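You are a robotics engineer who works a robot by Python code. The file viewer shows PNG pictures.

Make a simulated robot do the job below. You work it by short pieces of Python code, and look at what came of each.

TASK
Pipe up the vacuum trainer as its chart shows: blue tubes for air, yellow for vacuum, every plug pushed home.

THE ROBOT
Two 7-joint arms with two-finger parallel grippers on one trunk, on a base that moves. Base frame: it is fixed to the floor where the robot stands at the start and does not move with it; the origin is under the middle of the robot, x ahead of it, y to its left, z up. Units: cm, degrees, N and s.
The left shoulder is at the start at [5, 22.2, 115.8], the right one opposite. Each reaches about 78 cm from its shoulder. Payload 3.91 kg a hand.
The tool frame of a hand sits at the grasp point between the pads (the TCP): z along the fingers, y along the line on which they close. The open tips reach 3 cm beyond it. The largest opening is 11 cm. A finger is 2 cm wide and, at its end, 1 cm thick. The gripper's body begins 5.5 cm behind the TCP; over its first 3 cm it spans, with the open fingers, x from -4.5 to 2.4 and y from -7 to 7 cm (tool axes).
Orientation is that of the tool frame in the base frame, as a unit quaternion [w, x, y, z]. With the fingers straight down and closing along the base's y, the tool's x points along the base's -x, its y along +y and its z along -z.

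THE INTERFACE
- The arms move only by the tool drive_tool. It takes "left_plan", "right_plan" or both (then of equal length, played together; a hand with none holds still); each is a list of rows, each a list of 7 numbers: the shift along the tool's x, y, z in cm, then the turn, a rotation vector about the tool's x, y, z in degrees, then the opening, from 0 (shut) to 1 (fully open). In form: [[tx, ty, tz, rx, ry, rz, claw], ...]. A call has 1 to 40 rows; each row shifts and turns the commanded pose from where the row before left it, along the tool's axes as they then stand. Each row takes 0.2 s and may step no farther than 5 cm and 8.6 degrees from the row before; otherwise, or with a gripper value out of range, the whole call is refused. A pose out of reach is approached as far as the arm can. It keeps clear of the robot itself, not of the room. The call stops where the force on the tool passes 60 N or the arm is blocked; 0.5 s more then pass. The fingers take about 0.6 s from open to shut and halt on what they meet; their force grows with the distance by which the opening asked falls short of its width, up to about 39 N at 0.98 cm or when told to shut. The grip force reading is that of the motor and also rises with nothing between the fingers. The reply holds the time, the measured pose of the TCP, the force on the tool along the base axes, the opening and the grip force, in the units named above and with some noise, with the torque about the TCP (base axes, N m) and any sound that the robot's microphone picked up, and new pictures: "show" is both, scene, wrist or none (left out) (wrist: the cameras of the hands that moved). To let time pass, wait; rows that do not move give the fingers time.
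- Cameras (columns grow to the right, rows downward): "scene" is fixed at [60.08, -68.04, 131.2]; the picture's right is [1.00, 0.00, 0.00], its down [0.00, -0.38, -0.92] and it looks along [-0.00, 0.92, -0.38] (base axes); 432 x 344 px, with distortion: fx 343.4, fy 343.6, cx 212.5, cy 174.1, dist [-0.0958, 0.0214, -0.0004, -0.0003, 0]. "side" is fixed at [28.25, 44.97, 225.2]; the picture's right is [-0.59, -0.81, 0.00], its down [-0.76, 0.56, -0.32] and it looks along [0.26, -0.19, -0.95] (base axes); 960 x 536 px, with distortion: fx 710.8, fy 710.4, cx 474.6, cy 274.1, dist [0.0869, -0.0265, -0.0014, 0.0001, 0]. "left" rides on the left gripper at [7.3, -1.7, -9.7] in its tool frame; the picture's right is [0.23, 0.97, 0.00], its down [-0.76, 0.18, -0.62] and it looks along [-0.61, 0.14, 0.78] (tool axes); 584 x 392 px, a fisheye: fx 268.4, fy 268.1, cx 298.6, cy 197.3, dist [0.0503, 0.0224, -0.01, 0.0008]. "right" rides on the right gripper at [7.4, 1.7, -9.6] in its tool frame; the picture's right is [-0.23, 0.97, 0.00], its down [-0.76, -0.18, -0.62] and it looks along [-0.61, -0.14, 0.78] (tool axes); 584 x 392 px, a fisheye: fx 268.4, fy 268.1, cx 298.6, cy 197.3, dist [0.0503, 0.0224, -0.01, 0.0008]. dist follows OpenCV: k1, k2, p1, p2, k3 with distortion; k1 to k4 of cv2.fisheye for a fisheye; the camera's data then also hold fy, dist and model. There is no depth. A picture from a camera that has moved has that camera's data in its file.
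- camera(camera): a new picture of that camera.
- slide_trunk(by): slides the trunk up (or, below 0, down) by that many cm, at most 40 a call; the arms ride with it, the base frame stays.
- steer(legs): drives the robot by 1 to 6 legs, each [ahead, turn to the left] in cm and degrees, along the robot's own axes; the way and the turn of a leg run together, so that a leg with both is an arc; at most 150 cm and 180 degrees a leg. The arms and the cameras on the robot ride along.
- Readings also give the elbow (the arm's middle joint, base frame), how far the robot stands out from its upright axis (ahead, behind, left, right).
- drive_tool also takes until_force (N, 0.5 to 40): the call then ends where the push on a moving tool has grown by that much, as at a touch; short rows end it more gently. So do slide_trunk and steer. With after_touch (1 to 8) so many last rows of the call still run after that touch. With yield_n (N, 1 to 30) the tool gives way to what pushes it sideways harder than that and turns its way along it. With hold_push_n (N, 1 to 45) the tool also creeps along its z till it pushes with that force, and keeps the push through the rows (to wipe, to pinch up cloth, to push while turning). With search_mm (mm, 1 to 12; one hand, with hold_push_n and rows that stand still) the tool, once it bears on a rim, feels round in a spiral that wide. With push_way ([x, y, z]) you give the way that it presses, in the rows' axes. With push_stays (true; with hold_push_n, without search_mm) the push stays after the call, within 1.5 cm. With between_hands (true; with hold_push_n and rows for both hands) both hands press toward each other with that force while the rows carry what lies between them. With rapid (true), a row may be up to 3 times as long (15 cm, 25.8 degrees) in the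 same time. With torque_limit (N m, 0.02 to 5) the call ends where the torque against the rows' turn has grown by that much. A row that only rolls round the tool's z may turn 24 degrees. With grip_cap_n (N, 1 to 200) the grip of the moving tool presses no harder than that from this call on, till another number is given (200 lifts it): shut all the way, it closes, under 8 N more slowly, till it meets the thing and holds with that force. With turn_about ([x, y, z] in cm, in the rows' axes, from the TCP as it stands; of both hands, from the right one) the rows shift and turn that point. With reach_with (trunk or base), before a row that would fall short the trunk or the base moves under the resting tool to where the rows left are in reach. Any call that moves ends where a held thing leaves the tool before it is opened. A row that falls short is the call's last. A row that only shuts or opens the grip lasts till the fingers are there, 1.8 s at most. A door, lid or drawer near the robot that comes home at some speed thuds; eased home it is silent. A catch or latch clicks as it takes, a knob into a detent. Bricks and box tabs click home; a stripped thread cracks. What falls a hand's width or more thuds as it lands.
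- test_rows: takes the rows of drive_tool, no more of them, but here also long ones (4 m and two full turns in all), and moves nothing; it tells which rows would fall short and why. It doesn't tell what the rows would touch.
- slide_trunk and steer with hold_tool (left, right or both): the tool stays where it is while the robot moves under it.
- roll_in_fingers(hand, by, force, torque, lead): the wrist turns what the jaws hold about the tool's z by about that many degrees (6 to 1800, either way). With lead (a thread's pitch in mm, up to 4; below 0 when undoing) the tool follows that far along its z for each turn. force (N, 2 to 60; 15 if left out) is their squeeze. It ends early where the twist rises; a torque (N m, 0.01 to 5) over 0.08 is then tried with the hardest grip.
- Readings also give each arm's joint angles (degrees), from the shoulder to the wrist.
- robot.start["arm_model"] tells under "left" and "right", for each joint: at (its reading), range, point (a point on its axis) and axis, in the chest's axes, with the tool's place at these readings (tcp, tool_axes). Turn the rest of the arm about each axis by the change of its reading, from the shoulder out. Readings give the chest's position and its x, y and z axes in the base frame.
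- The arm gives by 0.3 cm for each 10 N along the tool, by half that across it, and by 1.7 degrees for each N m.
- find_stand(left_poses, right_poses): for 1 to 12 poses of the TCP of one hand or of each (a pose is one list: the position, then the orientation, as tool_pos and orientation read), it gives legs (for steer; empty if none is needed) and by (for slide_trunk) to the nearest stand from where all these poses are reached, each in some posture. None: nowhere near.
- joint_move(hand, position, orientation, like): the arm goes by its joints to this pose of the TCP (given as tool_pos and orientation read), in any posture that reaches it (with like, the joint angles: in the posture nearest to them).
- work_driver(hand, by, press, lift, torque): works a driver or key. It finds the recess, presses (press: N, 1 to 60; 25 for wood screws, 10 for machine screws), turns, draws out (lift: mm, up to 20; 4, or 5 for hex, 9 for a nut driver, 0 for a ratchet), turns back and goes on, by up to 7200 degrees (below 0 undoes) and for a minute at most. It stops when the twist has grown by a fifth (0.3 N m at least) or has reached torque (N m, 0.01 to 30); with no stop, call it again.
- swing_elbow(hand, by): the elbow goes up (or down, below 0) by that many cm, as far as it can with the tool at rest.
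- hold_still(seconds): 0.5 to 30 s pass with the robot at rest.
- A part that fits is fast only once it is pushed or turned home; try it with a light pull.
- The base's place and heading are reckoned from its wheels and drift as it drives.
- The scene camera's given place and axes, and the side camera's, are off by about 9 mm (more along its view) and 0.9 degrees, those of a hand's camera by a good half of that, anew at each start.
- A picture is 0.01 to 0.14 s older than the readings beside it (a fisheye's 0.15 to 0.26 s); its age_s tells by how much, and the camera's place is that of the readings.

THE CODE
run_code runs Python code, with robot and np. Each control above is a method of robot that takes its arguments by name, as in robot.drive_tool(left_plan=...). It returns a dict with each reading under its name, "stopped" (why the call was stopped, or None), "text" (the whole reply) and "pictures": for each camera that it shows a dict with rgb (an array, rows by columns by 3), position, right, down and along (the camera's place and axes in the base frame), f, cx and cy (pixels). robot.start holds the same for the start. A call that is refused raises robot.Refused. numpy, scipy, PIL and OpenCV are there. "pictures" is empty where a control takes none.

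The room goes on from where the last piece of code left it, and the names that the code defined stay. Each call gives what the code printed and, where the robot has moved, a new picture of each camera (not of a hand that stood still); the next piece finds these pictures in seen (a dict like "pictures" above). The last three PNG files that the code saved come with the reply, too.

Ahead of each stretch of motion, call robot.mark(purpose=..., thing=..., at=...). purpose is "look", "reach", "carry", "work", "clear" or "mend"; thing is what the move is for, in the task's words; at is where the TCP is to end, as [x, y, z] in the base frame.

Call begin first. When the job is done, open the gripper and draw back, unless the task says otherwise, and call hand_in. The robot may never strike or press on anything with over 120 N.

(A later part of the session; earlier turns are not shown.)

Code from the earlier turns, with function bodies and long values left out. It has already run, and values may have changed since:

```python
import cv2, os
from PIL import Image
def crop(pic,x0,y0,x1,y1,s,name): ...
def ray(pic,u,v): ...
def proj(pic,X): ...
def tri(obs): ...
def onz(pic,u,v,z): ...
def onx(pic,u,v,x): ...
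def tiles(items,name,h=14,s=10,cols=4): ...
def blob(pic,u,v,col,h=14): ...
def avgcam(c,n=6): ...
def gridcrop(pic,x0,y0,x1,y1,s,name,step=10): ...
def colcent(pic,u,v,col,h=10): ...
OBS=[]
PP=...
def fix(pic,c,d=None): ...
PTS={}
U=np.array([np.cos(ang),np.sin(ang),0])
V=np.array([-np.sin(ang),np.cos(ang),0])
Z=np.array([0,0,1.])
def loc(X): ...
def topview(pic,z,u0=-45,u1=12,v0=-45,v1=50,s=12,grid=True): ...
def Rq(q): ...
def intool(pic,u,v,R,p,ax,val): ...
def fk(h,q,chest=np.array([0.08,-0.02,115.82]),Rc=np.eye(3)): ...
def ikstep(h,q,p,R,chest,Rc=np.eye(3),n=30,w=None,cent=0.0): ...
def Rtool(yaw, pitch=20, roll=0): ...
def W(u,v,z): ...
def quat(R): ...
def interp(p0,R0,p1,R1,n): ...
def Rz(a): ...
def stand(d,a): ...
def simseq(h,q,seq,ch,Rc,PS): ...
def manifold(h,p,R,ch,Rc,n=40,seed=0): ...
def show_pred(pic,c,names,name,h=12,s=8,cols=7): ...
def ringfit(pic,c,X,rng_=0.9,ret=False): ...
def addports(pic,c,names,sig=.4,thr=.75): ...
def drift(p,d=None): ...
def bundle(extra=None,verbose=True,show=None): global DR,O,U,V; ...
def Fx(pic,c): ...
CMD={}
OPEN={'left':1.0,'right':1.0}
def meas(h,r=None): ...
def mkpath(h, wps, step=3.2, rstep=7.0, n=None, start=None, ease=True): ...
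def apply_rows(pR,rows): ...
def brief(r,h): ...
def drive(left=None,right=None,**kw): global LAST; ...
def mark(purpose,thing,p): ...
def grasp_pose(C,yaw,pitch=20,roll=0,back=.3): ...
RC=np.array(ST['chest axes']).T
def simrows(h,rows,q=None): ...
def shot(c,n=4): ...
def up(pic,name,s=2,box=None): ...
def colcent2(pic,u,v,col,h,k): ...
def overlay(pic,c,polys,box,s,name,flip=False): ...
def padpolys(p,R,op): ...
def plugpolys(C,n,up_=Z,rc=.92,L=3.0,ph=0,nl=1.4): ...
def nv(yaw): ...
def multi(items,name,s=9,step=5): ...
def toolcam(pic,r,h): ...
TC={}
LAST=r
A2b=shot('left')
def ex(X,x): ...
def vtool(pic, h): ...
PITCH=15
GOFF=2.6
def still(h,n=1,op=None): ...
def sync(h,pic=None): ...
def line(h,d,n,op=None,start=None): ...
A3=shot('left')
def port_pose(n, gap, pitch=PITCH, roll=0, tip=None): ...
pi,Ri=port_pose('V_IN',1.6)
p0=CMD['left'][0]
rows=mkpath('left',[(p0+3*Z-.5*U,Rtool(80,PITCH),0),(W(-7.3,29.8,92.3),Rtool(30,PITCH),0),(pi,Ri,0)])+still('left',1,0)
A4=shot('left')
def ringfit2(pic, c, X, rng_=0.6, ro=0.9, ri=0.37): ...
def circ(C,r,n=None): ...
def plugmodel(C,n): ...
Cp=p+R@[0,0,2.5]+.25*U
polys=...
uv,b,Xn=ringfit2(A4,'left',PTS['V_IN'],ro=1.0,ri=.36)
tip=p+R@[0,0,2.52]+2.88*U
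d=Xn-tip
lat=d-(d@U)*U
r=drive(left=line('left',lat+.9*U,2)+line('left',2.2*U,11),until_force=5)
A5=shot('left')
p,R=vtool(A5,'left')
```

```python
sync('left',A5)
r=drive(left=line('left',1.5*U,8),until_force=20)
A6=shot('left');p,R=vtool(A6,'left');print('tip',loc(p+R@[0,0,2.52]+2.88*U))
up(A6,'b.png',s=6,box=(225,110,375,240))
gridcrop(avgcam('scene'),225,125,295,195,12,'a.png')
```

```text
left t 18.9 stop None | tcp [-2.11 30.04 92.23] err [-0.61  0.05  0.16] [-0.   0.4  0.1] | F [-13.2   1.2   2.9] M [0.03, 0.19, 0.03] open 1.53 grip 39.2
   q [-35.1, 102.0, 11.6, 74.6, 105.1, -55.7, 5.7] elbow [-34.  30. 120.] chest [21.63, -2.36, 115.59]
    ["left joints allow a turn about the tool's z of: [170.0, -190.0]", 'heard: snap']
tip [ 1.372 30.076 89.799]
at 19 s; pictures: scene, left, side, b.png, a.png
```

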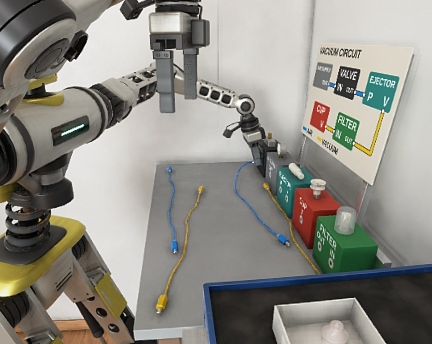

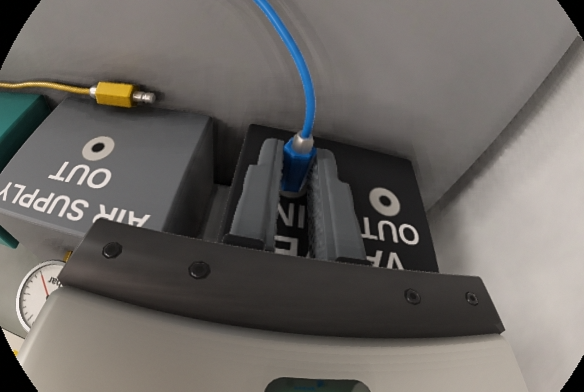

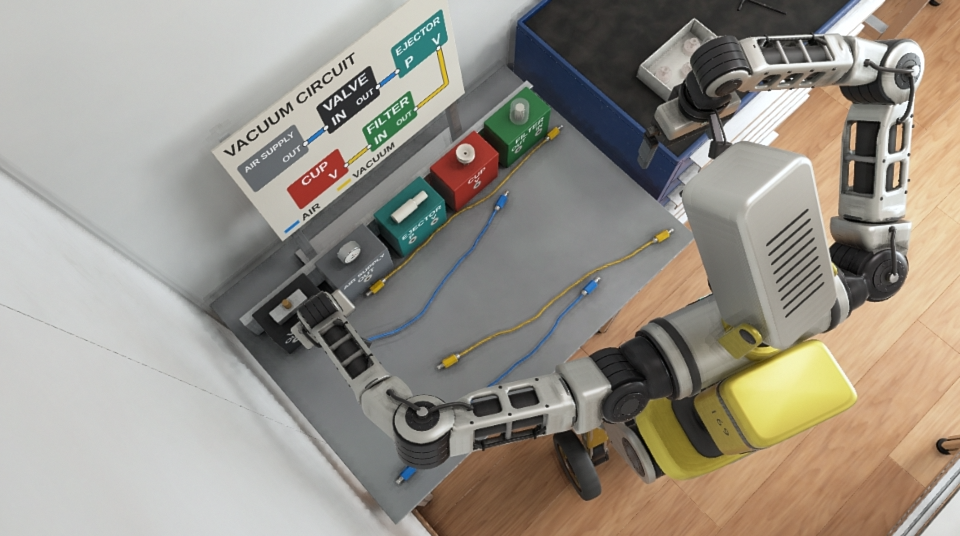

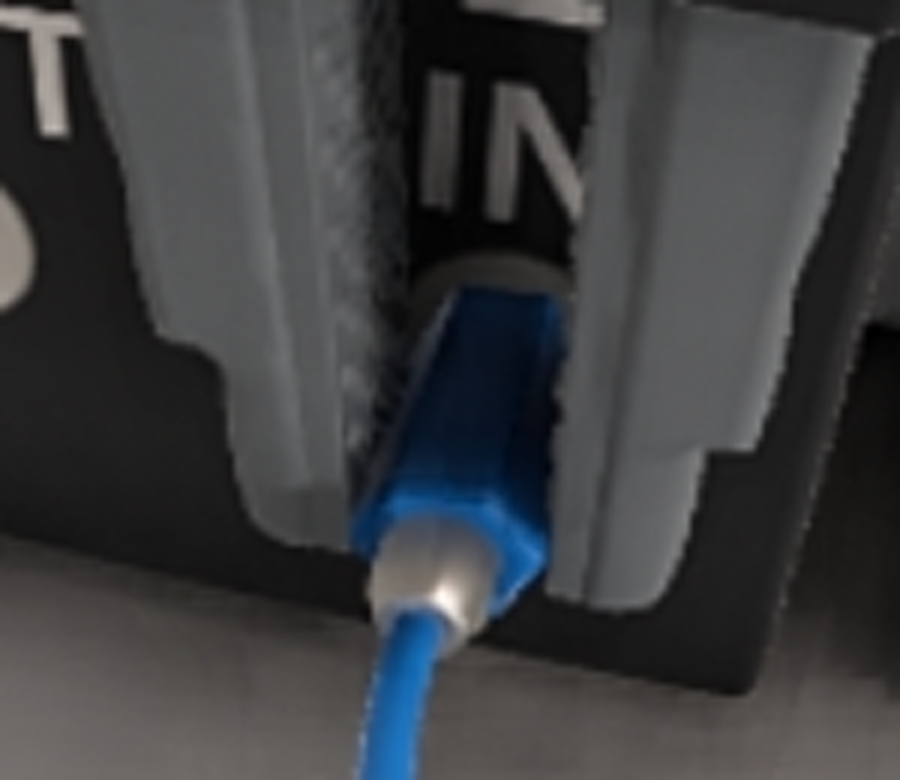

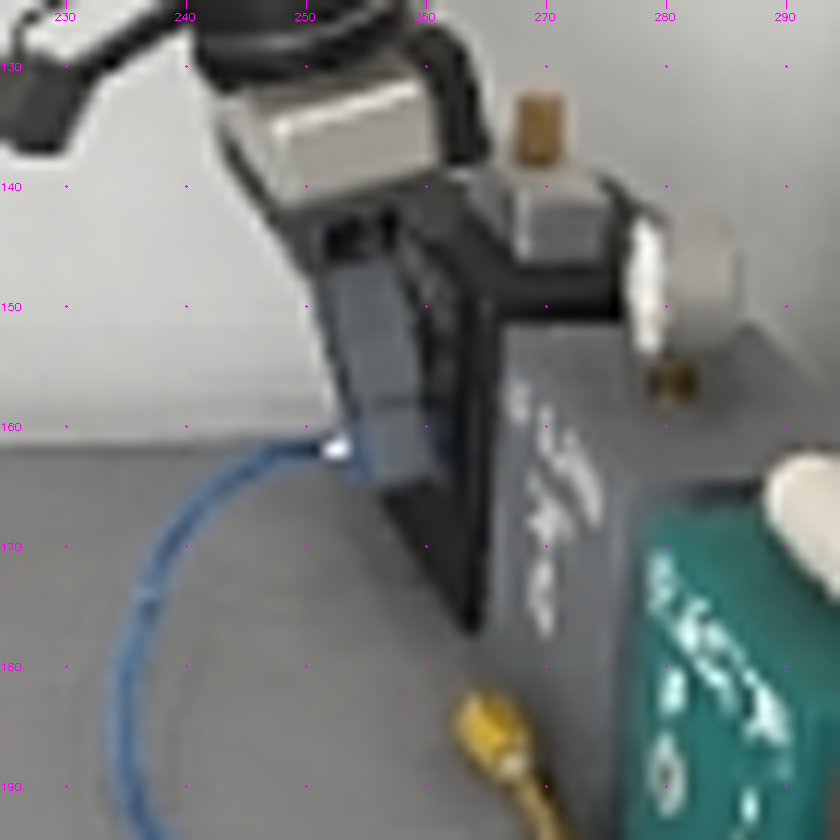

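```python
mark('work','light pull on the blue plug in VALVE IN',meas('left')[0]-.1*U)
r=drive(left=line('left',-.82*U,3)+still('left',2))
A7=shot('left');p,R=vtool(A7,'left');print('tip',loc(p+R@[0,0,2.52]+2.88*U))
up(A7,'b.png',s=6,box=(225,110,375,240))
SD=avgcam('side')
Image.fromarray(topview(Fx(SD,'side'),85.85,-15,3,-28,-5,s=45)).save('a.png')
```

```text
left t 20.0 stop None | tcp [-2.16 30.04 92.18] err [ 0.77 -0.   -0.05] [ 0.3 -0.8  0.1] | F [ 5.1  2.6 -2.8] M [0.07, -0.03, 0.09] open 1.53 grip 39.2
   q [-30.8, 99.8, 9.8, 76.6, 101.5, -56.2, 7.3] elbow [-35.  31. 119.] chest [21.93, -2.39, 115.59]
    ['left_mean force: [3.83, 3.53, -2.59]', 'right_mean force: [-0.47, 0.15, -0.05]', "left joints allow a turn about the tool's z of: [180.0, -170.0]"]
tip [ 1.328 29.948 89.648]
at 20 s; pictures: scene, side, b.png, a.png
```

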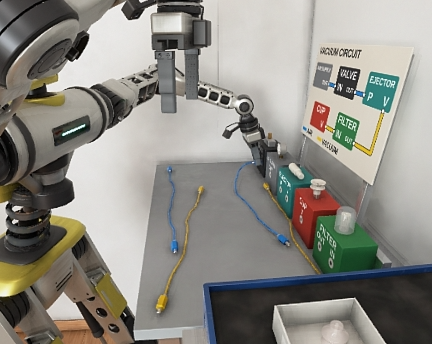

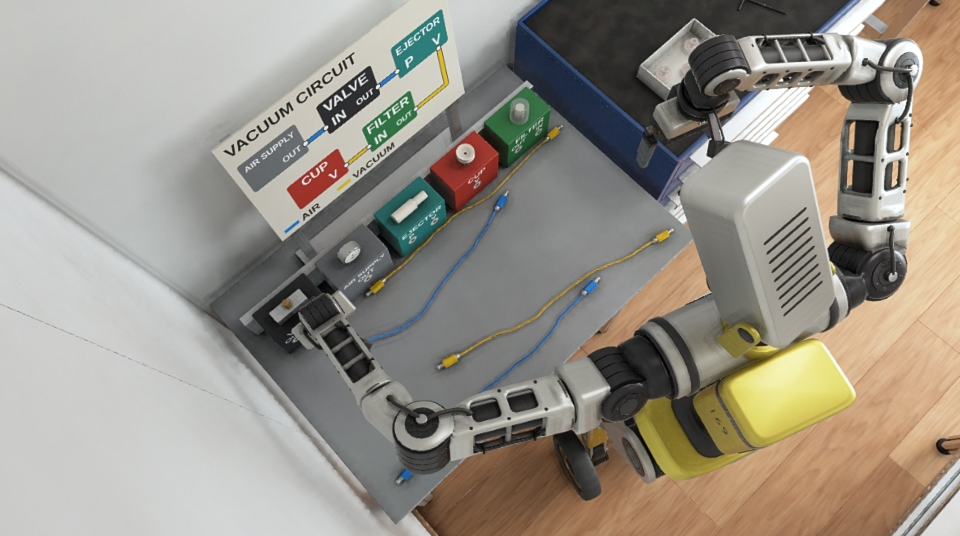

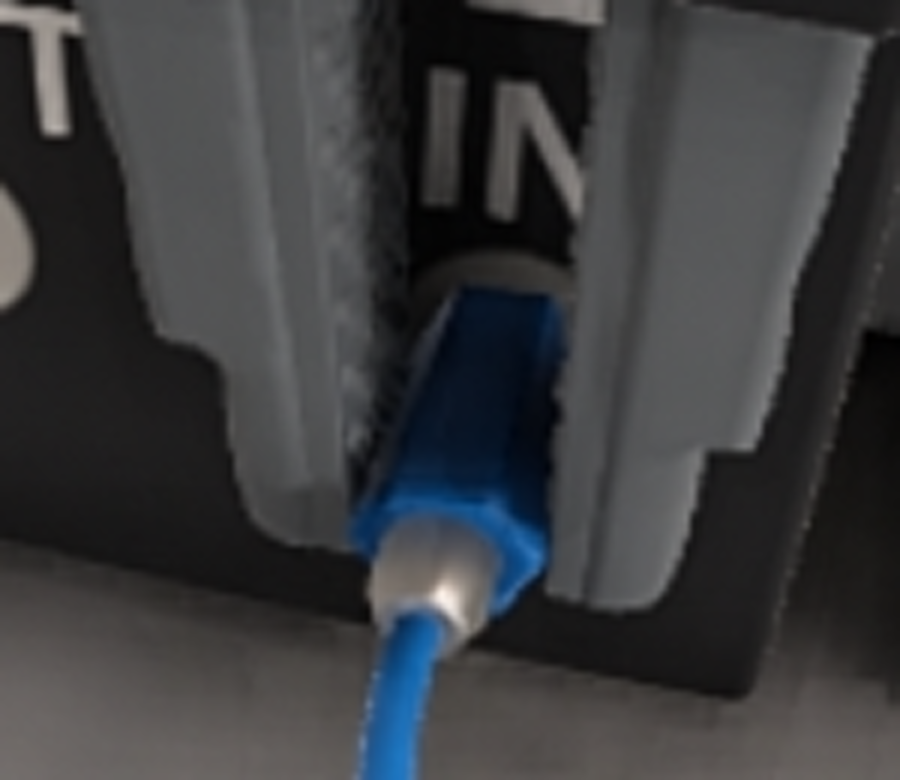

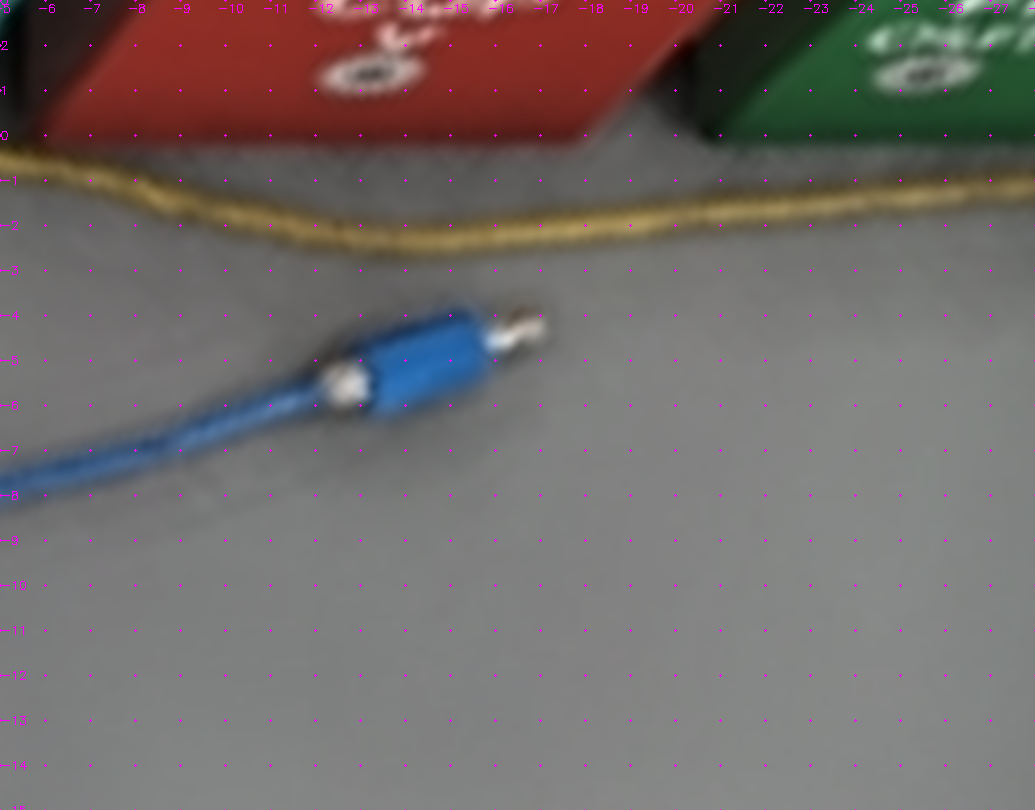

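```python
for uv in [(58,281),(96,219),(504,331),(481,277),(50,292),(508,338)]:
    o,d=ray(fix(TC['left'],'left'),*uv);print(uv,(o+d*(2.4-o[0])/d[0]).round(2),(o+d*(2.1-o[0])/d[0]).round(2))
ZP=85.85;GOFF=2.52
C=W(-5.12,-14.4,ZP);YW=-72
pg,Rg=grasp_pose(C,YW,PITCH,roll=3,back=.25)
lft=np.cross(Z,nv(YW))
pg=pg-.8*lft
pre=pg+7*Z-2.2*nv(YW)-.8*U
p0,R0=sync('left',A7)
rowsA=still('left',1,.32)
OPEN['left']=.32
wps=[(p0+3.5*Z-2*U,R0,.32),(W(-11,19,99),Rtool(-15,PITCH),.36),(W(-11,0,99),Rtool(-50,PITCH),.4),(pre,Rg,.4)]
rowsB=mkpath('left',wps,step=3.6)+still('left',1,.4)
OPEN['left']=0
print(len(rowsB),loc(pg),loc(pre),Rg[:,2]@U)
print(robot.test_rows(left_plan=rowsA+rowsB+line('left',pg-pre,3,op=.4,start=(pre,Rg)))['text'])
simrows('left',rowsB)
```

```text
(58, 281) [ 2.4  -5.35 -7.51] [ 2.1  -5.59 -7.38]
(96, 219) [ 2.4  -5.44 -5.67] [ 2.1  -5.69 -5.43]
(504, 331) [ 2.4   5.32 -7.49] [ 2.1   5.74 -7.35]
(481, 277) [ 2.4   5.42 -5.62] [ 2.1   5.85 -5.37]
(50, 292) [ 2.4  -5.38 -7.8 ] [ 2.1  -5.62 -7.69]
(508, 338) [ 2.4   5.36 -7.71] [ 2.1   5.79 -7.59]
17 [ -6.281 -13.829  88.281] [ -7.761 -11.736  95.281] 0.12805791229460659
left hand would fall short: row 21 (row 21: joint 1, 2 at its end (1 is at the shoulder); short by 0.7 cm and 0.0 degrees; another posture of the arm reaches the last pose; with reach_with the robot looks for a place from which the rows are in reach)
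2 [-6. 29. 97.] [-17.  76.  31.  90.  74. -88.   7.] [-39.  32. 109.] 0.0
5 [-11.  19.  99.] [-18.  72.  35. 112.  76. -96.  14.] [-40.  32. 107.] 0.0
8 [-11.   8.  99.] [-15.  98.  14. 118.  92. -71.  15.] [-36.  31. 120.] 0.0
11 [-11.  -2.  99.] [-37. 123.  28. 116. 106. -52.   7.] [-29.  24. 128.] 0.0
14 [ -8. -11.  96.] [-54. 139.  39. 105. 110. -45.  -5.] [-23.  16. 128.] 0.0
16 [ -8. -12.  95.] [-57. 141.  40. 103. 111. -45.  -7.] [-23.  15. 127.] 0.0
at 20 s; pictures: scene, side
```

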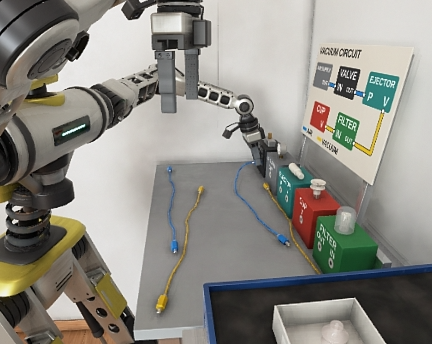

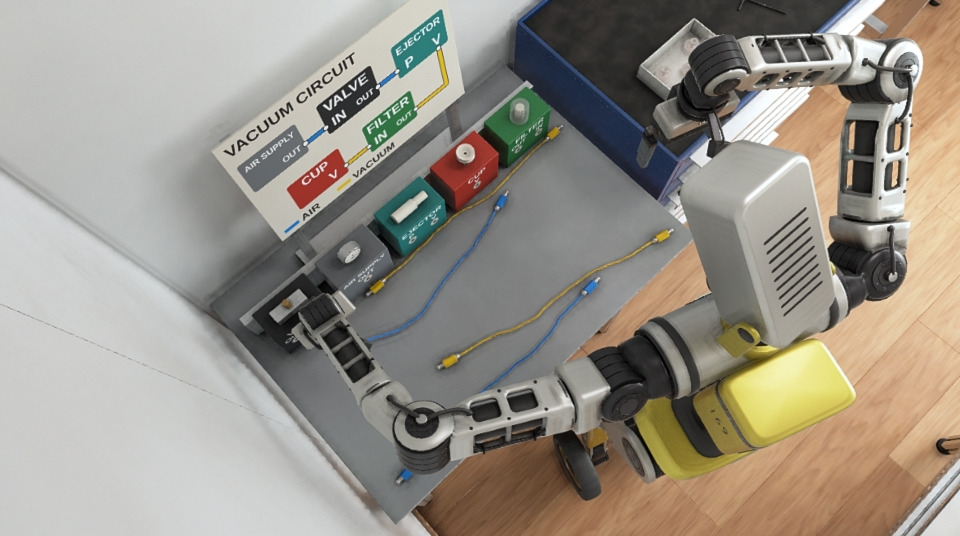

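```python
def hand_pts(p,R,op=4):
    Q=[[x,y*(op/2+1),3] for x in(-1,1) for y in(-1,1)]+[[x,y,z] for x in(-2.4,2.4) for y in(-5.5,5.5) for z in(-5.5,-10)]+[[-4.5,y,z] for y in(-2.5,2.5) for z in(-5.5,-10)]+[[7.3+a,-1.7+b,-9.7+c] for a in(-2,2) for b in(-2,2) for c in(-2,2)]
    return p+np.array(Q)@R.T
def simjoint(h,qa,qb,ch):
    for t in np.linspace(0,1,7):
        p,R,pts,_=fk(h,qa+(qb-qa)*t,ch,RC);H=loc(hand_pts(p,R))
        print('  ',loc(p).round(1),'z',(R[:,2]@U).round(2),(R[:,2]@V).round(2),'elbow',loc(pts[3]).round(0),'max u',H[:,0].max().round(1),'min z',H[:,2].min().round(1))
chn=np.array(LAST['chest position'])
pa,Ra=W(-9,25,98),Rtool(-5,PITCH)
qa=np.array(LAST['left_joint angles'])
for p_,R_ in interp(p0,R0,pa,Ra,8): qa,e=ikstep('left',qa,p_,R_,chn,RC)
print(qa.round(0))
pb=pg+9*Z-3*nv(YW)-2.5*U
for seed in ([40,45,-45,105,65,-90,-15],[60,50,-70,105,70,-80,-10],[80,55,-95,105,80,-70,-10]):
    qb,e=ikstep('left',seed,pb,Rg,chn,RC);print(qb.round(0),e)
    simjoint('left',qa,qb,chn)
```

```text
[-20.  72.  38. 101.  72. -95.  12.]
[  53.   43.  -41.  108.   68. -102.   -6.] 3.860633440047171e-06
   [-9. 25. 98.] z 0.26 -0.02 elbow [-41.  32. 107.] max u -5.9 min z 94.8
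   [-8.9 20.7 95. ] z 0.21 -0.11 elbow [-39.  31. 104.] max u -5.3 min z 91.7
   [-8.5 15.  93.1] z 0.17 -0.19 elbow [-37.  29. 102.] max u -4.4 min z 89.6
   [-8.   8.3 92.6] z 0.13 -0.25 elbow [-34.  26. 101.] max u -3.6 min z 89.0
   [-8.   1.4 93.3] z 0.1 -0.28 elbow [-31.  23. 100.] max u -3.0 min z 89.8
   [-8.5 -5.2 95.1] z 0.1 -0.27 elbow [-27.  20. 101.] max u -3.1 min z 91.7
   [ -9.7 -11.   97.3] z 0.13 -0.23 elbow [-24.  17. 103.] max u -4.5 min z 94.0
[ 69.  51. -63. 108.  78. -89.  -2.] 0.0008731693546989912
   [-9. 25. 98.] z 0.26 -0.02 elbow [-41.  32. 107.] max u -5.9 min z 94.8
   [-8.2 19.4 95.4] z 0.23 -0.13 elbow [-39.  31. 105.] max u -4.6 min z 92.0
   [-7.4 12.6 94. ] z 0.19 -0.23 elbow [-36.  29. 104.] max u -3.4 min z 90.5
   [-7.   5.4 93.9] z 0.16 -0.29 elbow [-33.  27. 103.] max u -2.8 min z 90.4
   [-7.4 -1.4 94.8] z 0.12 -0.32 elbow [-29.  24. 104.] max u -2.4 min z 91.3
   [-8.5 -7.  96.1] z 0.11 -0.3 elbow [-26.  22. 106.] max u -3.1 min z 92.8
   [ -9.7 -11.   97.3] z 0.13 -0.23 elbow [-23.  19. 109.] max u -4.5 min z 94.0
[ 89.  54. -88. 108.  86. -76.   0.] 0.0006373565431540503
   [-9. 25. 98.] z 0.26 -0.02 elbow [-41.  32. 107.] max u -5.9 min z 94.8
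   [-7.5 17.8 95.4] z 0.24 -0.17 elbow [-38.  30. 105.] max u -4.0 min z 92.0
   [-6.5  9.6 94.5] z 0.2 -0.28 elbow [-35.  28. 104.] max u -2.6 min z 90.9
   [-6.5  1.6 94.9] z 0.16 -0.36 elbow [-31.  26. 105.] max u -2.1 min z 91.2
   [-7.5 -5.1 95.9] z 0.12 -0.37 elbow [-27.  24. 107.] max u -2.4 min z 92.3
   [-8.9 -9.5 96.7] z 0.11 -0.33 elbow [-25.  22. 110.] max u -3.5 min z 93.4
   [ -9.7 -11.   97.3] z 0.13 -0.23 elbow [-23.  20. 115.] max u -4.5 min z 94.0
at 20 s; pictures: none, as the robot has not moved
```

```python
pa,Ra=W(-10.5,24,99.5),Rtool(-5,PITCH)
pb=pg+10*Z-3*nv(YW)-3.5*U
mark('clear','blue plug in VALVE IN',pa)
rowsA=still('left',1,.32);OPEN['left']=.32
r=drive(left=rowsA+mkpath('left',[(p0+3.5*Z-2*U,R0,.32),(pa,Ra,.4)],step=3))
A8=shot('left');up(A8,'a.png')
qa=np.array(r['left_joint angles']);chn=np.array(r['chest position'])
qb,e=ikstep('left',[66,50,-65,105,70,-85,-10],pb,Rg,chn,RC);print(qb.round(0),e)
simjoint('left',qa,qb,chn)
```

```text
left t 23.5 stop None | tcp [-10.45  24.05  99.74] err [0.05 0.05 0.24] [-0.1  0.2 -0.3] | F [ 0.4 -1.5  0.2] M [0.04, 0.03, -0.01] open 4.35 grip 0.0
   q [-17.4, 69.6, 40.6, 105.3, 71.6, -101.0, 13.4] elbow [-41.  31. 106.] chest [21.79, -2.4, 115.35]
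    ["left joints allow a turn about the tool's z of: [180.0, -160.0]"]
[ 69.  51. -61. 110.  78. -91.  -0.] 0.00011513235727603506
   [-10.5  24.1  99.7] z 0.26 -0.02 elbow [-41.  32. 106.] max u -7.4 min z 96.6
   [-9.3 18.4 97.2] z 0.23 -0.13 elbow [-39.  30. 104.] max u -5.7 min z 93.9
   [-8.3 11.7 96. ] z 0.2 -0.23 elbow [-36.  28. 103.] max u -4.4 min z 92.5
   [-8.   4.8 95.9] z 0.16 -0.29 elbow [-32.  26. 103.] max u -3.7 min z 92.3
   [-8.4 -1.7 96.6] z 0.13 -0.31 elbow [-29.  24. 104.] max u -3.4 min z 93.1
   [-9.4 -7.2 97.5] z 0.12 -0.29 elbow [-26.  22. 106.] max u -4.1 min z 94.2
   [-10.7 -11.   98.3] z 0.13 -0.23 elbow [-23.  19. 109.] max u -5.5 min z 95.0
at 24 s; pictures: scene, left, side, a.png
```

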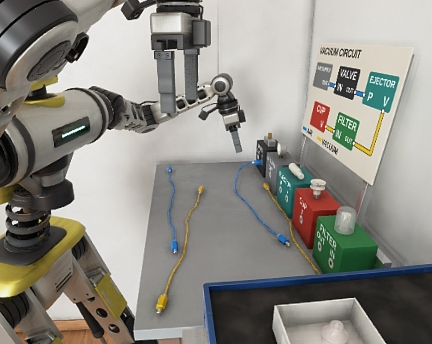

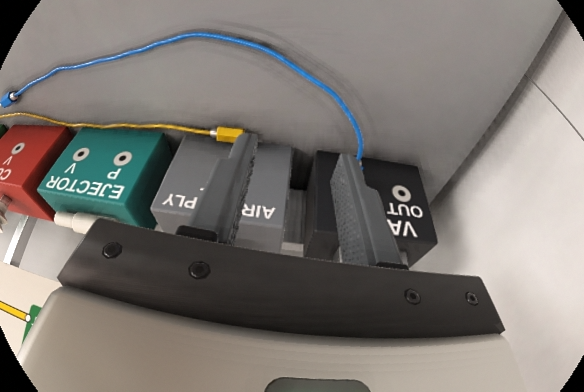

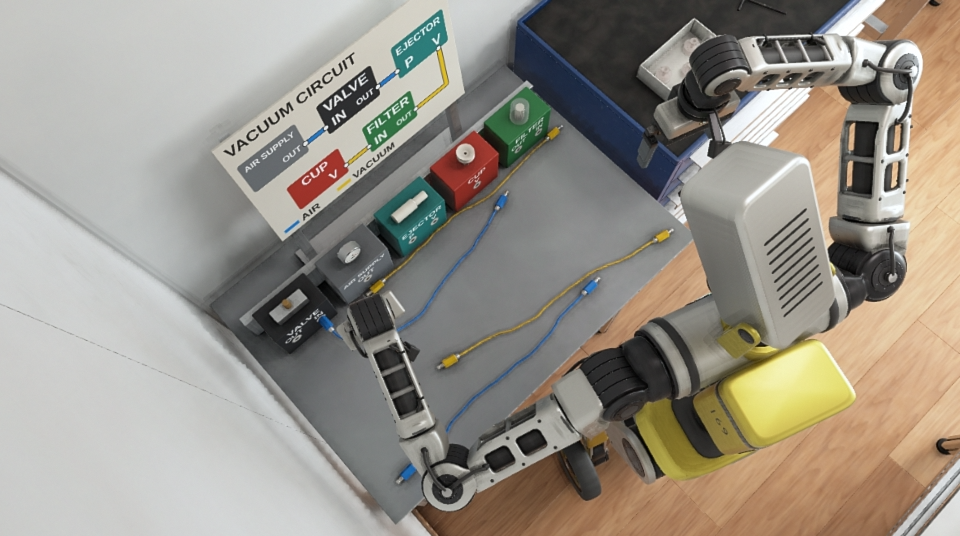

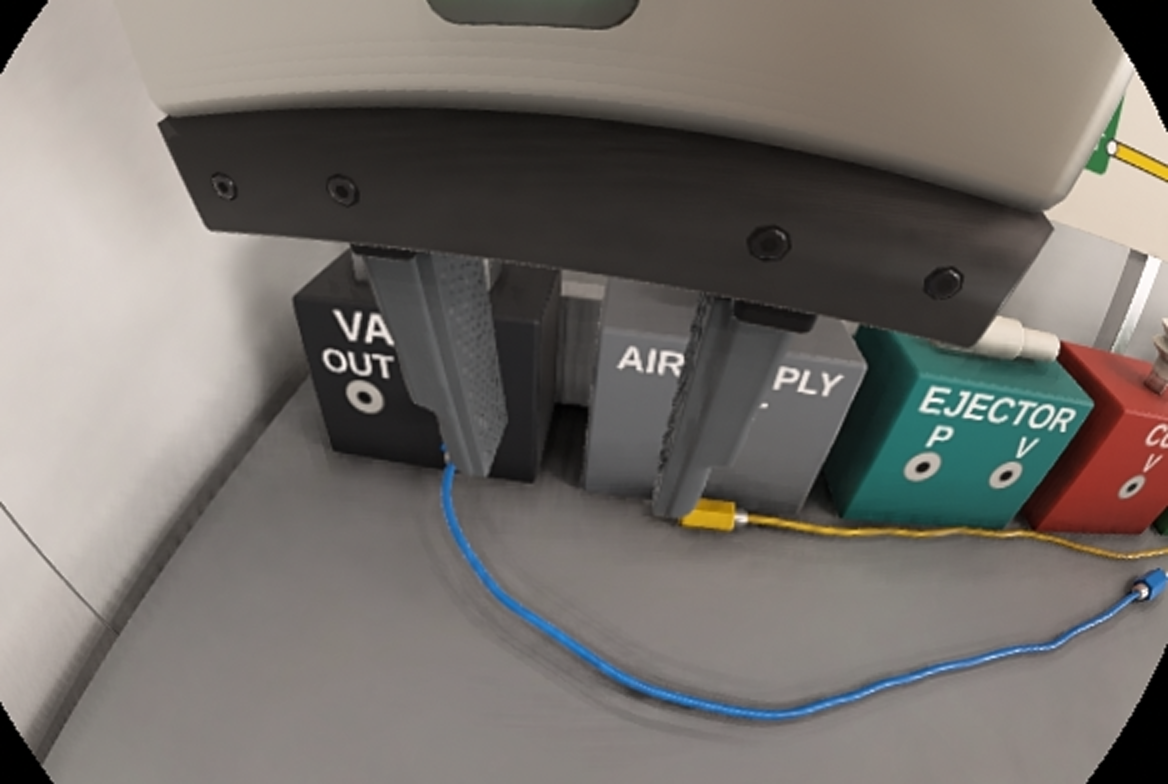

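```python
mark('reach','far blue tube, right plug',pg)
r=robot.joint_move(hand='left',position=[float(x) for x in pb],orientation=quat(Rg),like=[float(x) for x in qb]);LAST=r
CMD['left']=(pb,Rg);brief(r,'left')
A9=shot('left');up(A9,'a.png')
Image.fromarray(topview(Fx(A9,'left'),ZP,-11,3,-26,-6,s=50)).save('b.png')
```

```text
left t 27.0 stop None | tcp [-10.71 -10.91  98.2 ] err [-0.    0.07 -0.08] [-0.  -0.2  0. ] | F [ 0.7  0.2 -0.5] M [-0.02, 0.03, -0.03] open 4.35 grip 0.0
   q [66.9, 50.6, -58.9, 110.4, 77.3, -91.6, -0.3] elbow [-24.  20. 109.] chest [21.76, -2.47, 115.51]
at 27 s; pictures: scene, left, side, a.png, b.png
```

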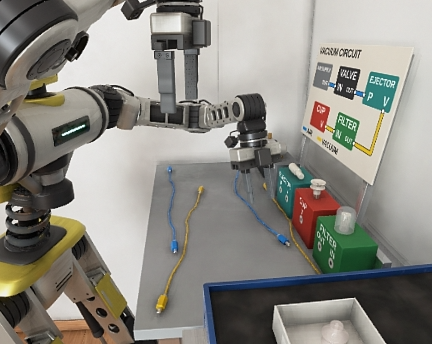

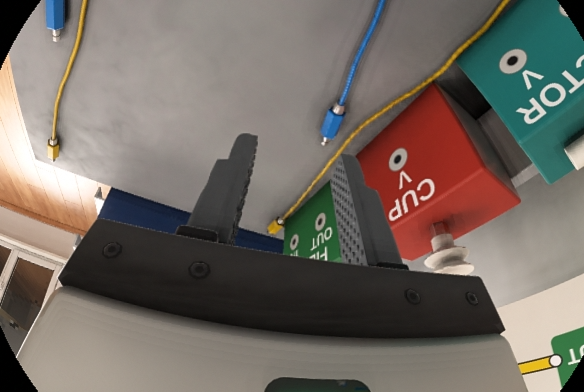

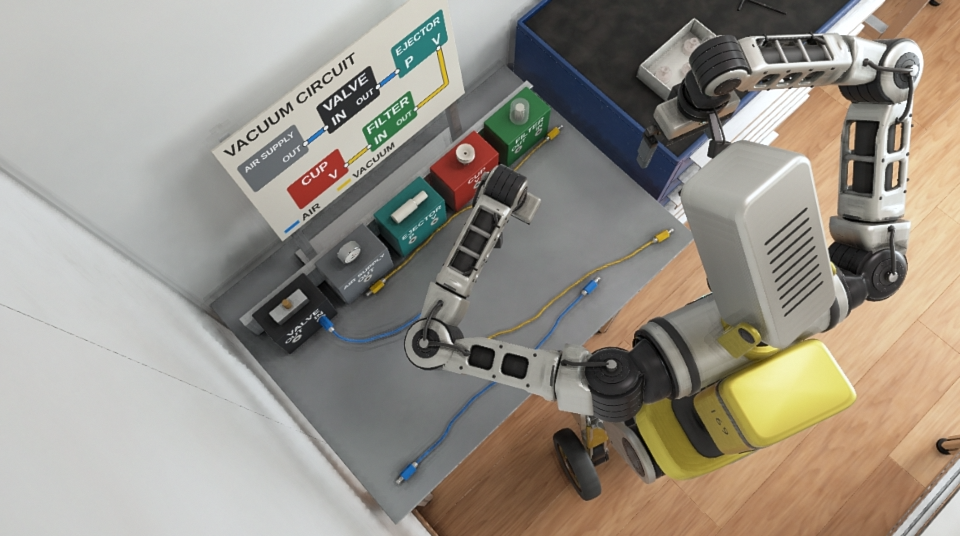

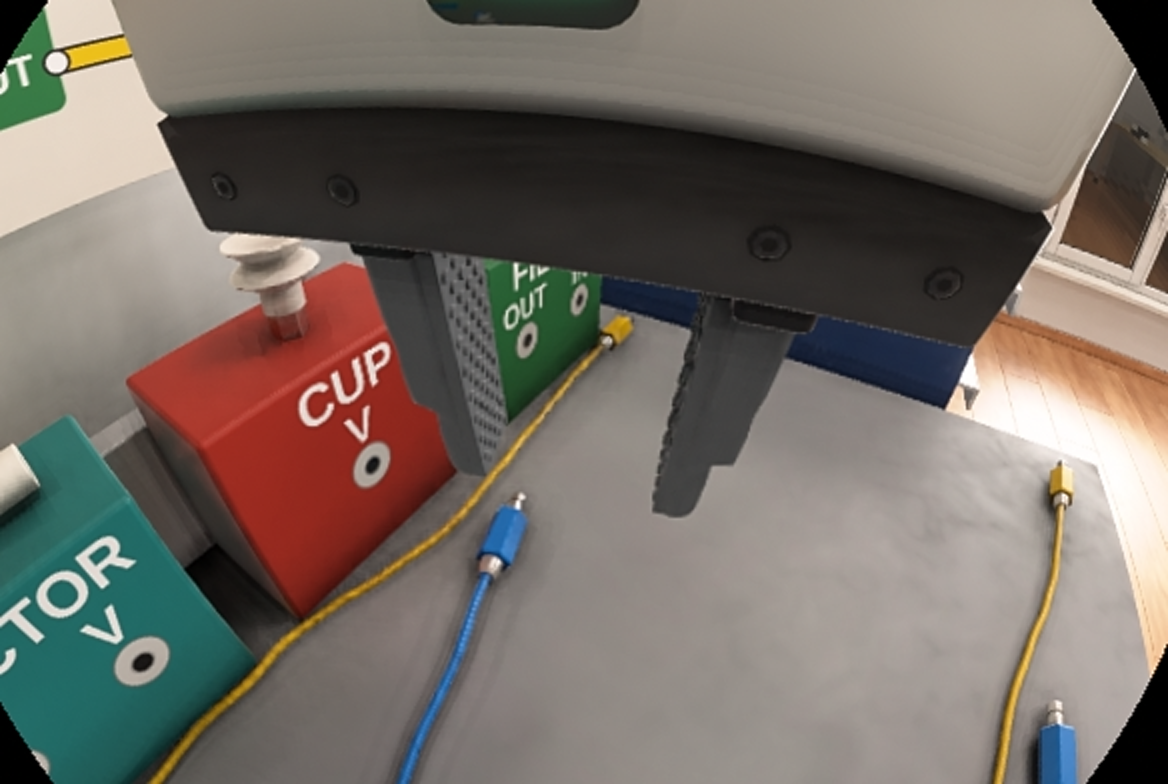

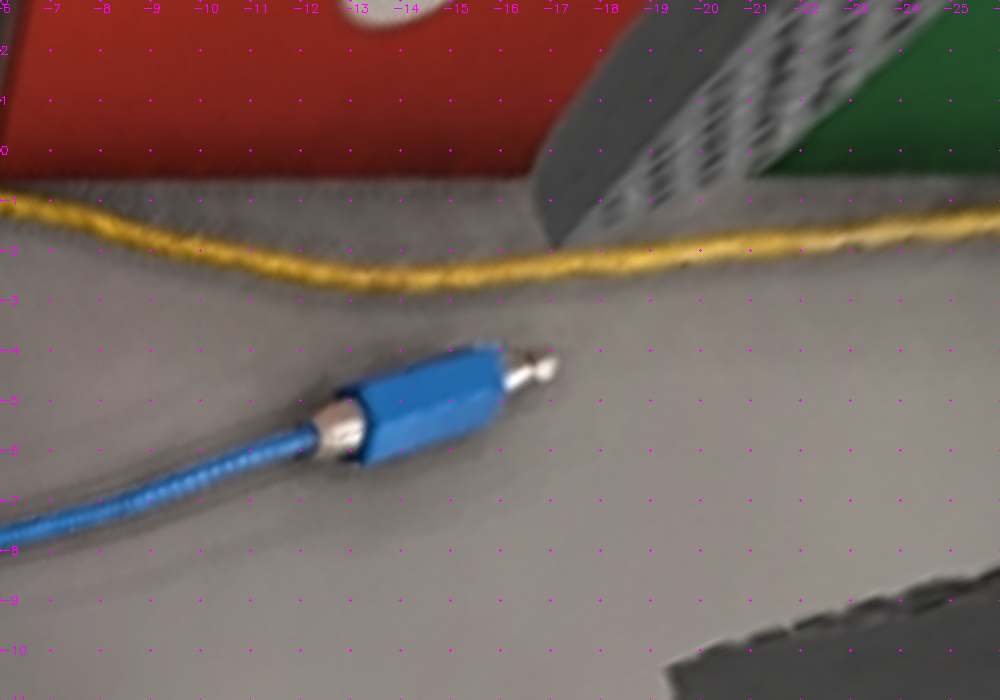

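```python
def addports2(pic,c,names,sig=.6):
    for n in names:
        uv,b,Xn=ringfit2(pic,c,PTS[n],rng_=.42,ro=1.02,ri=.36);print(n,uv.round(1),np.round(b,2));OBS.append((pic,c,n,uv[0],uv[1],sig))
Cw=W(-5.07,-14.42,ZP)
addports2(A9,'left',['E_V','C_V','F_OUT','F_IN'])
s=bundle(ex,show=list(PP))
C=Cw;YW=-73
pg,Rg=grasp_pose(C,YW,PITCH,roll=3,back=.25)
lft=np.cross(Z,nv(YW));pg=pg-.8*lft
H=loc(hand_pts(pg,Rg,4.35));print('max u body',H[4:,0].max(),'fingers',H[:4].round(2))
sync('left',A9)
r=drive(left=mkpath('left',[(pg+4*Z-.7*nv(YW)-.7*U,Rg,.4),(pg+.7*Z,Rg,.4)],step=2.4))
r=drive(left=line('left',-1.1*Z,5),until_force=2.5)
A10=shot('left');p,R=vtool(A10,'left');print(loc(p),loc(pg),'lowest corner z',hand_pts(p,R,4.35)[:,2].min())
overlay(A10,'left',padpolys(p,R,r['left_opening'])+plugmodel(C,nv(YW)),(225,80,395,235),6,'a.png')
```

```text
E_V [512.1  60.6] [96.96  0.   -0.15]
C_V [397.3 159. ] [83.54 -0.06 -0.08]
F_OUT [319.8 221.4] [51.57 -0.09  0.  ]
F_IN [293.6 241.6] [40.75 -0.09  0.02]
rms 0.48 drift [ 0.22 -0.15  0.1 ] ang 6.55
side [-0.13  0.47  0.01 -0.37 -0.59  0.48] [0.48 0.51 0.23 0.2  0.19 0.14]
scene [-0.38 -0.63  1.22  0.85 -0.38 -0.05] [0.33 0.26 0.32 0.13 0.17 0.26]
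left [ 0.19  0.09  0.09  0.3   0.01 -0.18] [0.05 0.05 0.06 0.1  0.1  0.1 ]
right [-0.51  0.83 -0.28 -0.38  0.31  0.3 ] [0.08 0.08 0.13 0.15 0.13 0.11]
C_V [80.92  7.68 89.74] [  0.01 -12.01  89.74] [0.07 0.06 0.08]
E_P [78.86 25.57 89.74] [ 0.01  5.99 89.74] [0.06 0.07 0.08]
E_V [79.54 19.62 89.73] [ 0.    0.   89.73] [0.06 0.06 0.08]
F_IN [ 82.97 -10.17  89.74] [  0.01 -29.98  89.74] [0.1  0.09 0.08]
F_OUT [82.28 -4.2  89.74] [  0.01 -23.98  89.74] [0.09 0.08 0.08]
S_OUT [77.48 37.47 89.71] [-0.01 17.97 89.71] [0.05 0.06 0.08]
V_IN [76.13 49.44 89.75] [ 0.01 30.01 89.75] [0.06 0.06 0.08]
V_OUT [75.45 55.34 89.78] [ 0.01 35.96 89.78] [0.06 0.07 0.08]
max u body -0.9419654112763884 fingers [[ -8.55 -16.38  85.48]
 [ -2.49 -14.53  85.81]
 [ -9.09 -14.52  84.96]
 [ -3.02 -12.67  85.29]]
left t 28.7 stop None | tcp [ -6.22 -13.63  88.85] err [-0.06  0.2  -0.13] [-0.1  0.1 -0. ] | F [-0.  -0.3  0.3] M [-0.01, 0.02, -0.04] open 4.35 grip 0.0
   q [60.3, 42.5, -63.9, 94.4, 68.6, -81.0, -9.5] elbow [-23.  16. 105.] chest [21.76, -2.46, 115.51]
    ["left joints allow a turn about the tool's z of: [160.0, -220.0]"]
left t 30.2 stop stopped in row 5 (left hand): the force on the tool changed by as much as was asked; the commanded pose now lies on the row's line, as far along as the tool got | tcp [ -6.21 -13.8   88.27] err [-0.05  0.03  0.39] [-0.2  0.3  0.1] | F [1.  0.4 0.2] M [-0.01, 0.0, -0.02] open 4.35 grip 0.1
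   q [59.6, 42.2, -64.1, 94.0, 68.0, -80.3, -9.5] elbow [-23.  16. 105.] chest [21.75, -2.47, 115.5]
    ["left joints allow a turn about the tool's z of: [160.0, -240.0]", "stopped in row 5 (left hand): the force on the tool changed by as much as was asked; the commanded pose now lies on the row's line, as far along as the tool got"]
[ -6.216 -13.722  88.336] [ -6.159 -13.826  88.281] lowest corner z 85.02596232937724
at 30 s; pictures: scene, left, side, a.png
```

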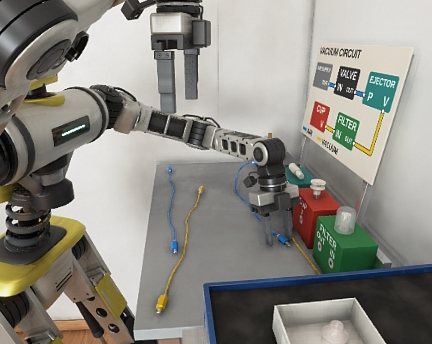

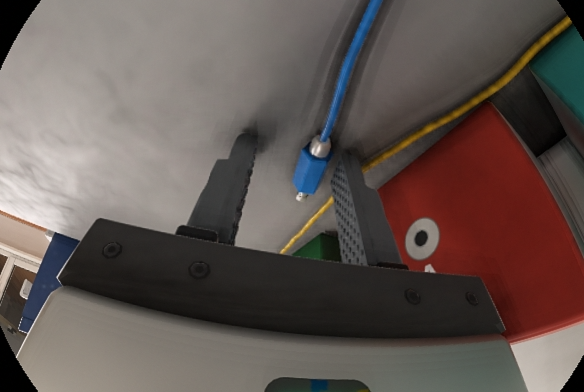

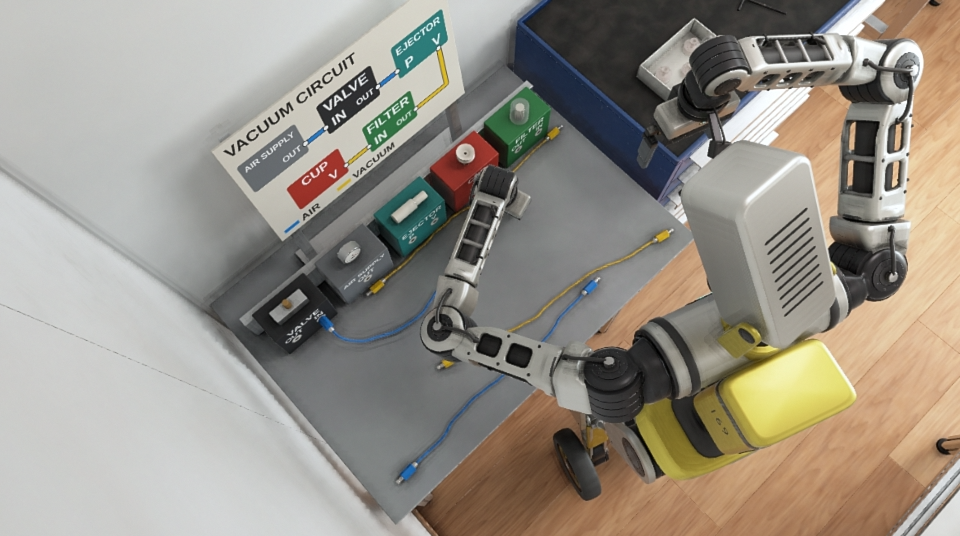

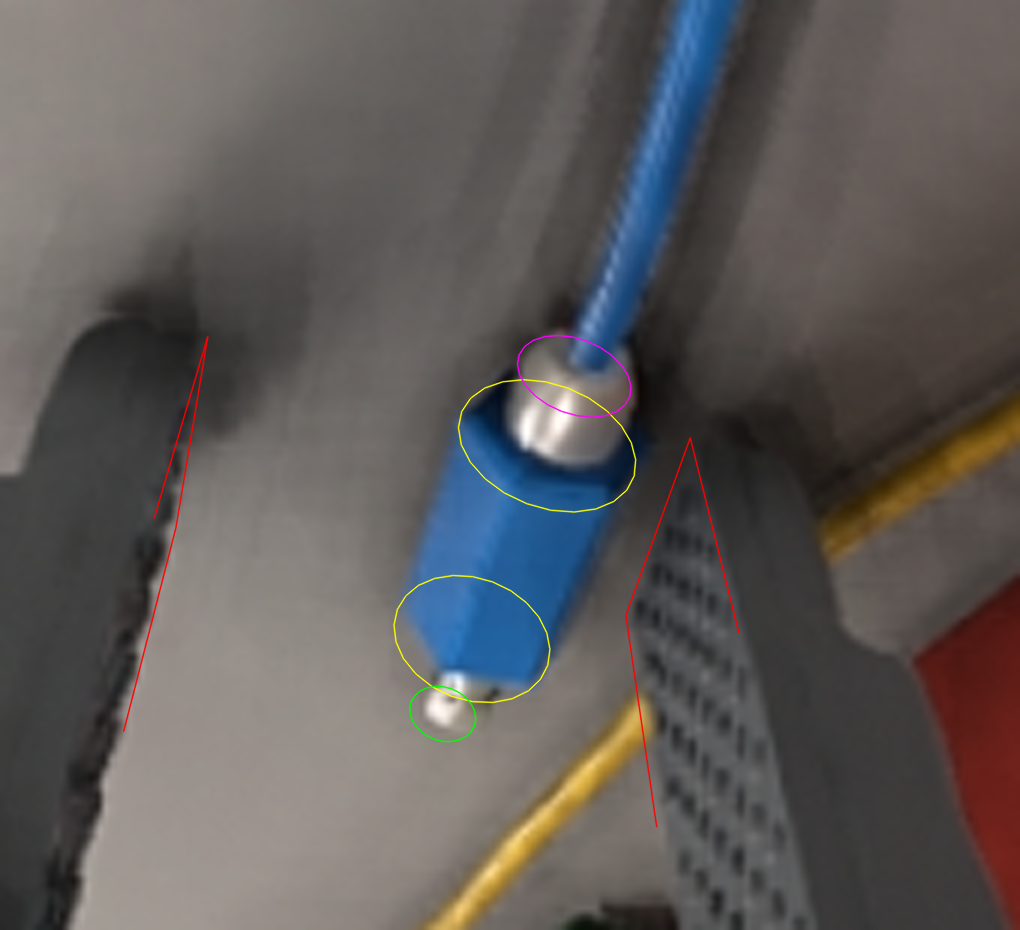

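```python
sync('left',A10)
r=drive(left=line('left',.02*Z+.08*nv(YW),1)+still('left',1,0.0))
def tip_tool(goff=2.52,ahead=2.88,pitch=PITCH): return np.array([0,0,goff])+ahead*(Rtool(0,pitch).T@U)
TIP=tip_tool(2.55,2.9)
pi,Ri=port_pose('S_OUT',1.4,tip=TIP)
mark('carry','far blue tube, right plug to AIR SUPPLY OUT',pi)
p0=CMD['left'][0]
rows=mkpath('left',[(p0+3*Z-1*U+1*V,Rtool(-68,PITCH),0),(W(-8.3,-2,95.5),Rtool(-32,PITCH),0),(W(-7.5,13,94.5),Rtool(-4,PITCH),0),(pi,Ri,0)],step=2.8)+still('left',1,0)
print(robot.test_rows(left_plan=rows)['text'])
r=drive(left=rows)
A11=shot('left');p,R=vtool(A11,'left');print(loc(p))
def aim(pic,h,n,tipT,name='b.png',pitch=PITCH):
    p,R=vtool(pic,h);uv,b,Xn=ringfit2(pic,h,PTS[n],rng_=.42,ro=1.02,ri=.36)
    tip=p+R@tipT;ax=R@(Rtool(0,pitch).T@U)
    print('tip',loc(tip).round(2),'port seen',loc(Xn).round(2),'model',loc(PTS[n]).round(2),'score',round(b[0]))
    box=(245,115,345,240) if h=='left' else (250,110,350,235)
    overlay(pic,h,plugmodel(tip-2.75*ax,ax)[:2]+[(circ(tip,.35),(0,255,0)),(circ(Xn,1.02),(255,0,0)),(circ(Xn,.36),(255,0,0))],box,8,name)
    return tip,Xn
tip,Xn=aim(A11,'left','S_OUT',TIP)
up(A11,'a.png')
```

```text
left t 31.3 stop None | tcp [ -6.16 -13.82  88.29] err [ 0.03 -0.02 -0.07] [-0.1  0.1 -0.2] | F [-0.1  0.1 -0.5] M [0.01, -0.03, -0.03] open 1.54 grip 39.0
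   q [59.7, 42.1, -64.1, 93.9, 68.0, -80.4, -9.6] elbow [-23.  16. 105.] chest [21.76, -2.47, 115.51]
    ["left joints allow a turn about the tool's z of: [160.0, -240.0]"]
every row is in reach
left t 35.0 stop None | tcp [-4.91 17.87 92.16] err [ 0.05 -0.1  -0.02] [ 0.3  0.2 -0.3] | F [-0.5 -0.3  0.5] M [-0.01, 0.05, -0.01] open 1.54 grip 39.0
   q [45.4, 84.3, -51.5, 98.7, 76.9, -72.3, 32.6] elbow [-35.  31. 113.] chest [21.76, -2.47, 115.51]
    ["left joints allow a turn about the tool's z of: [200.0, -140.0]"]
[-4.745 17.947 92.147]
tip [-1.2  17.95 89.67] port seen [-0.01 18.03 89.77] model [-0.01 17.97 89.71] score 61
at 35 s; pictures: scene, left, side, b.png, a.png
```

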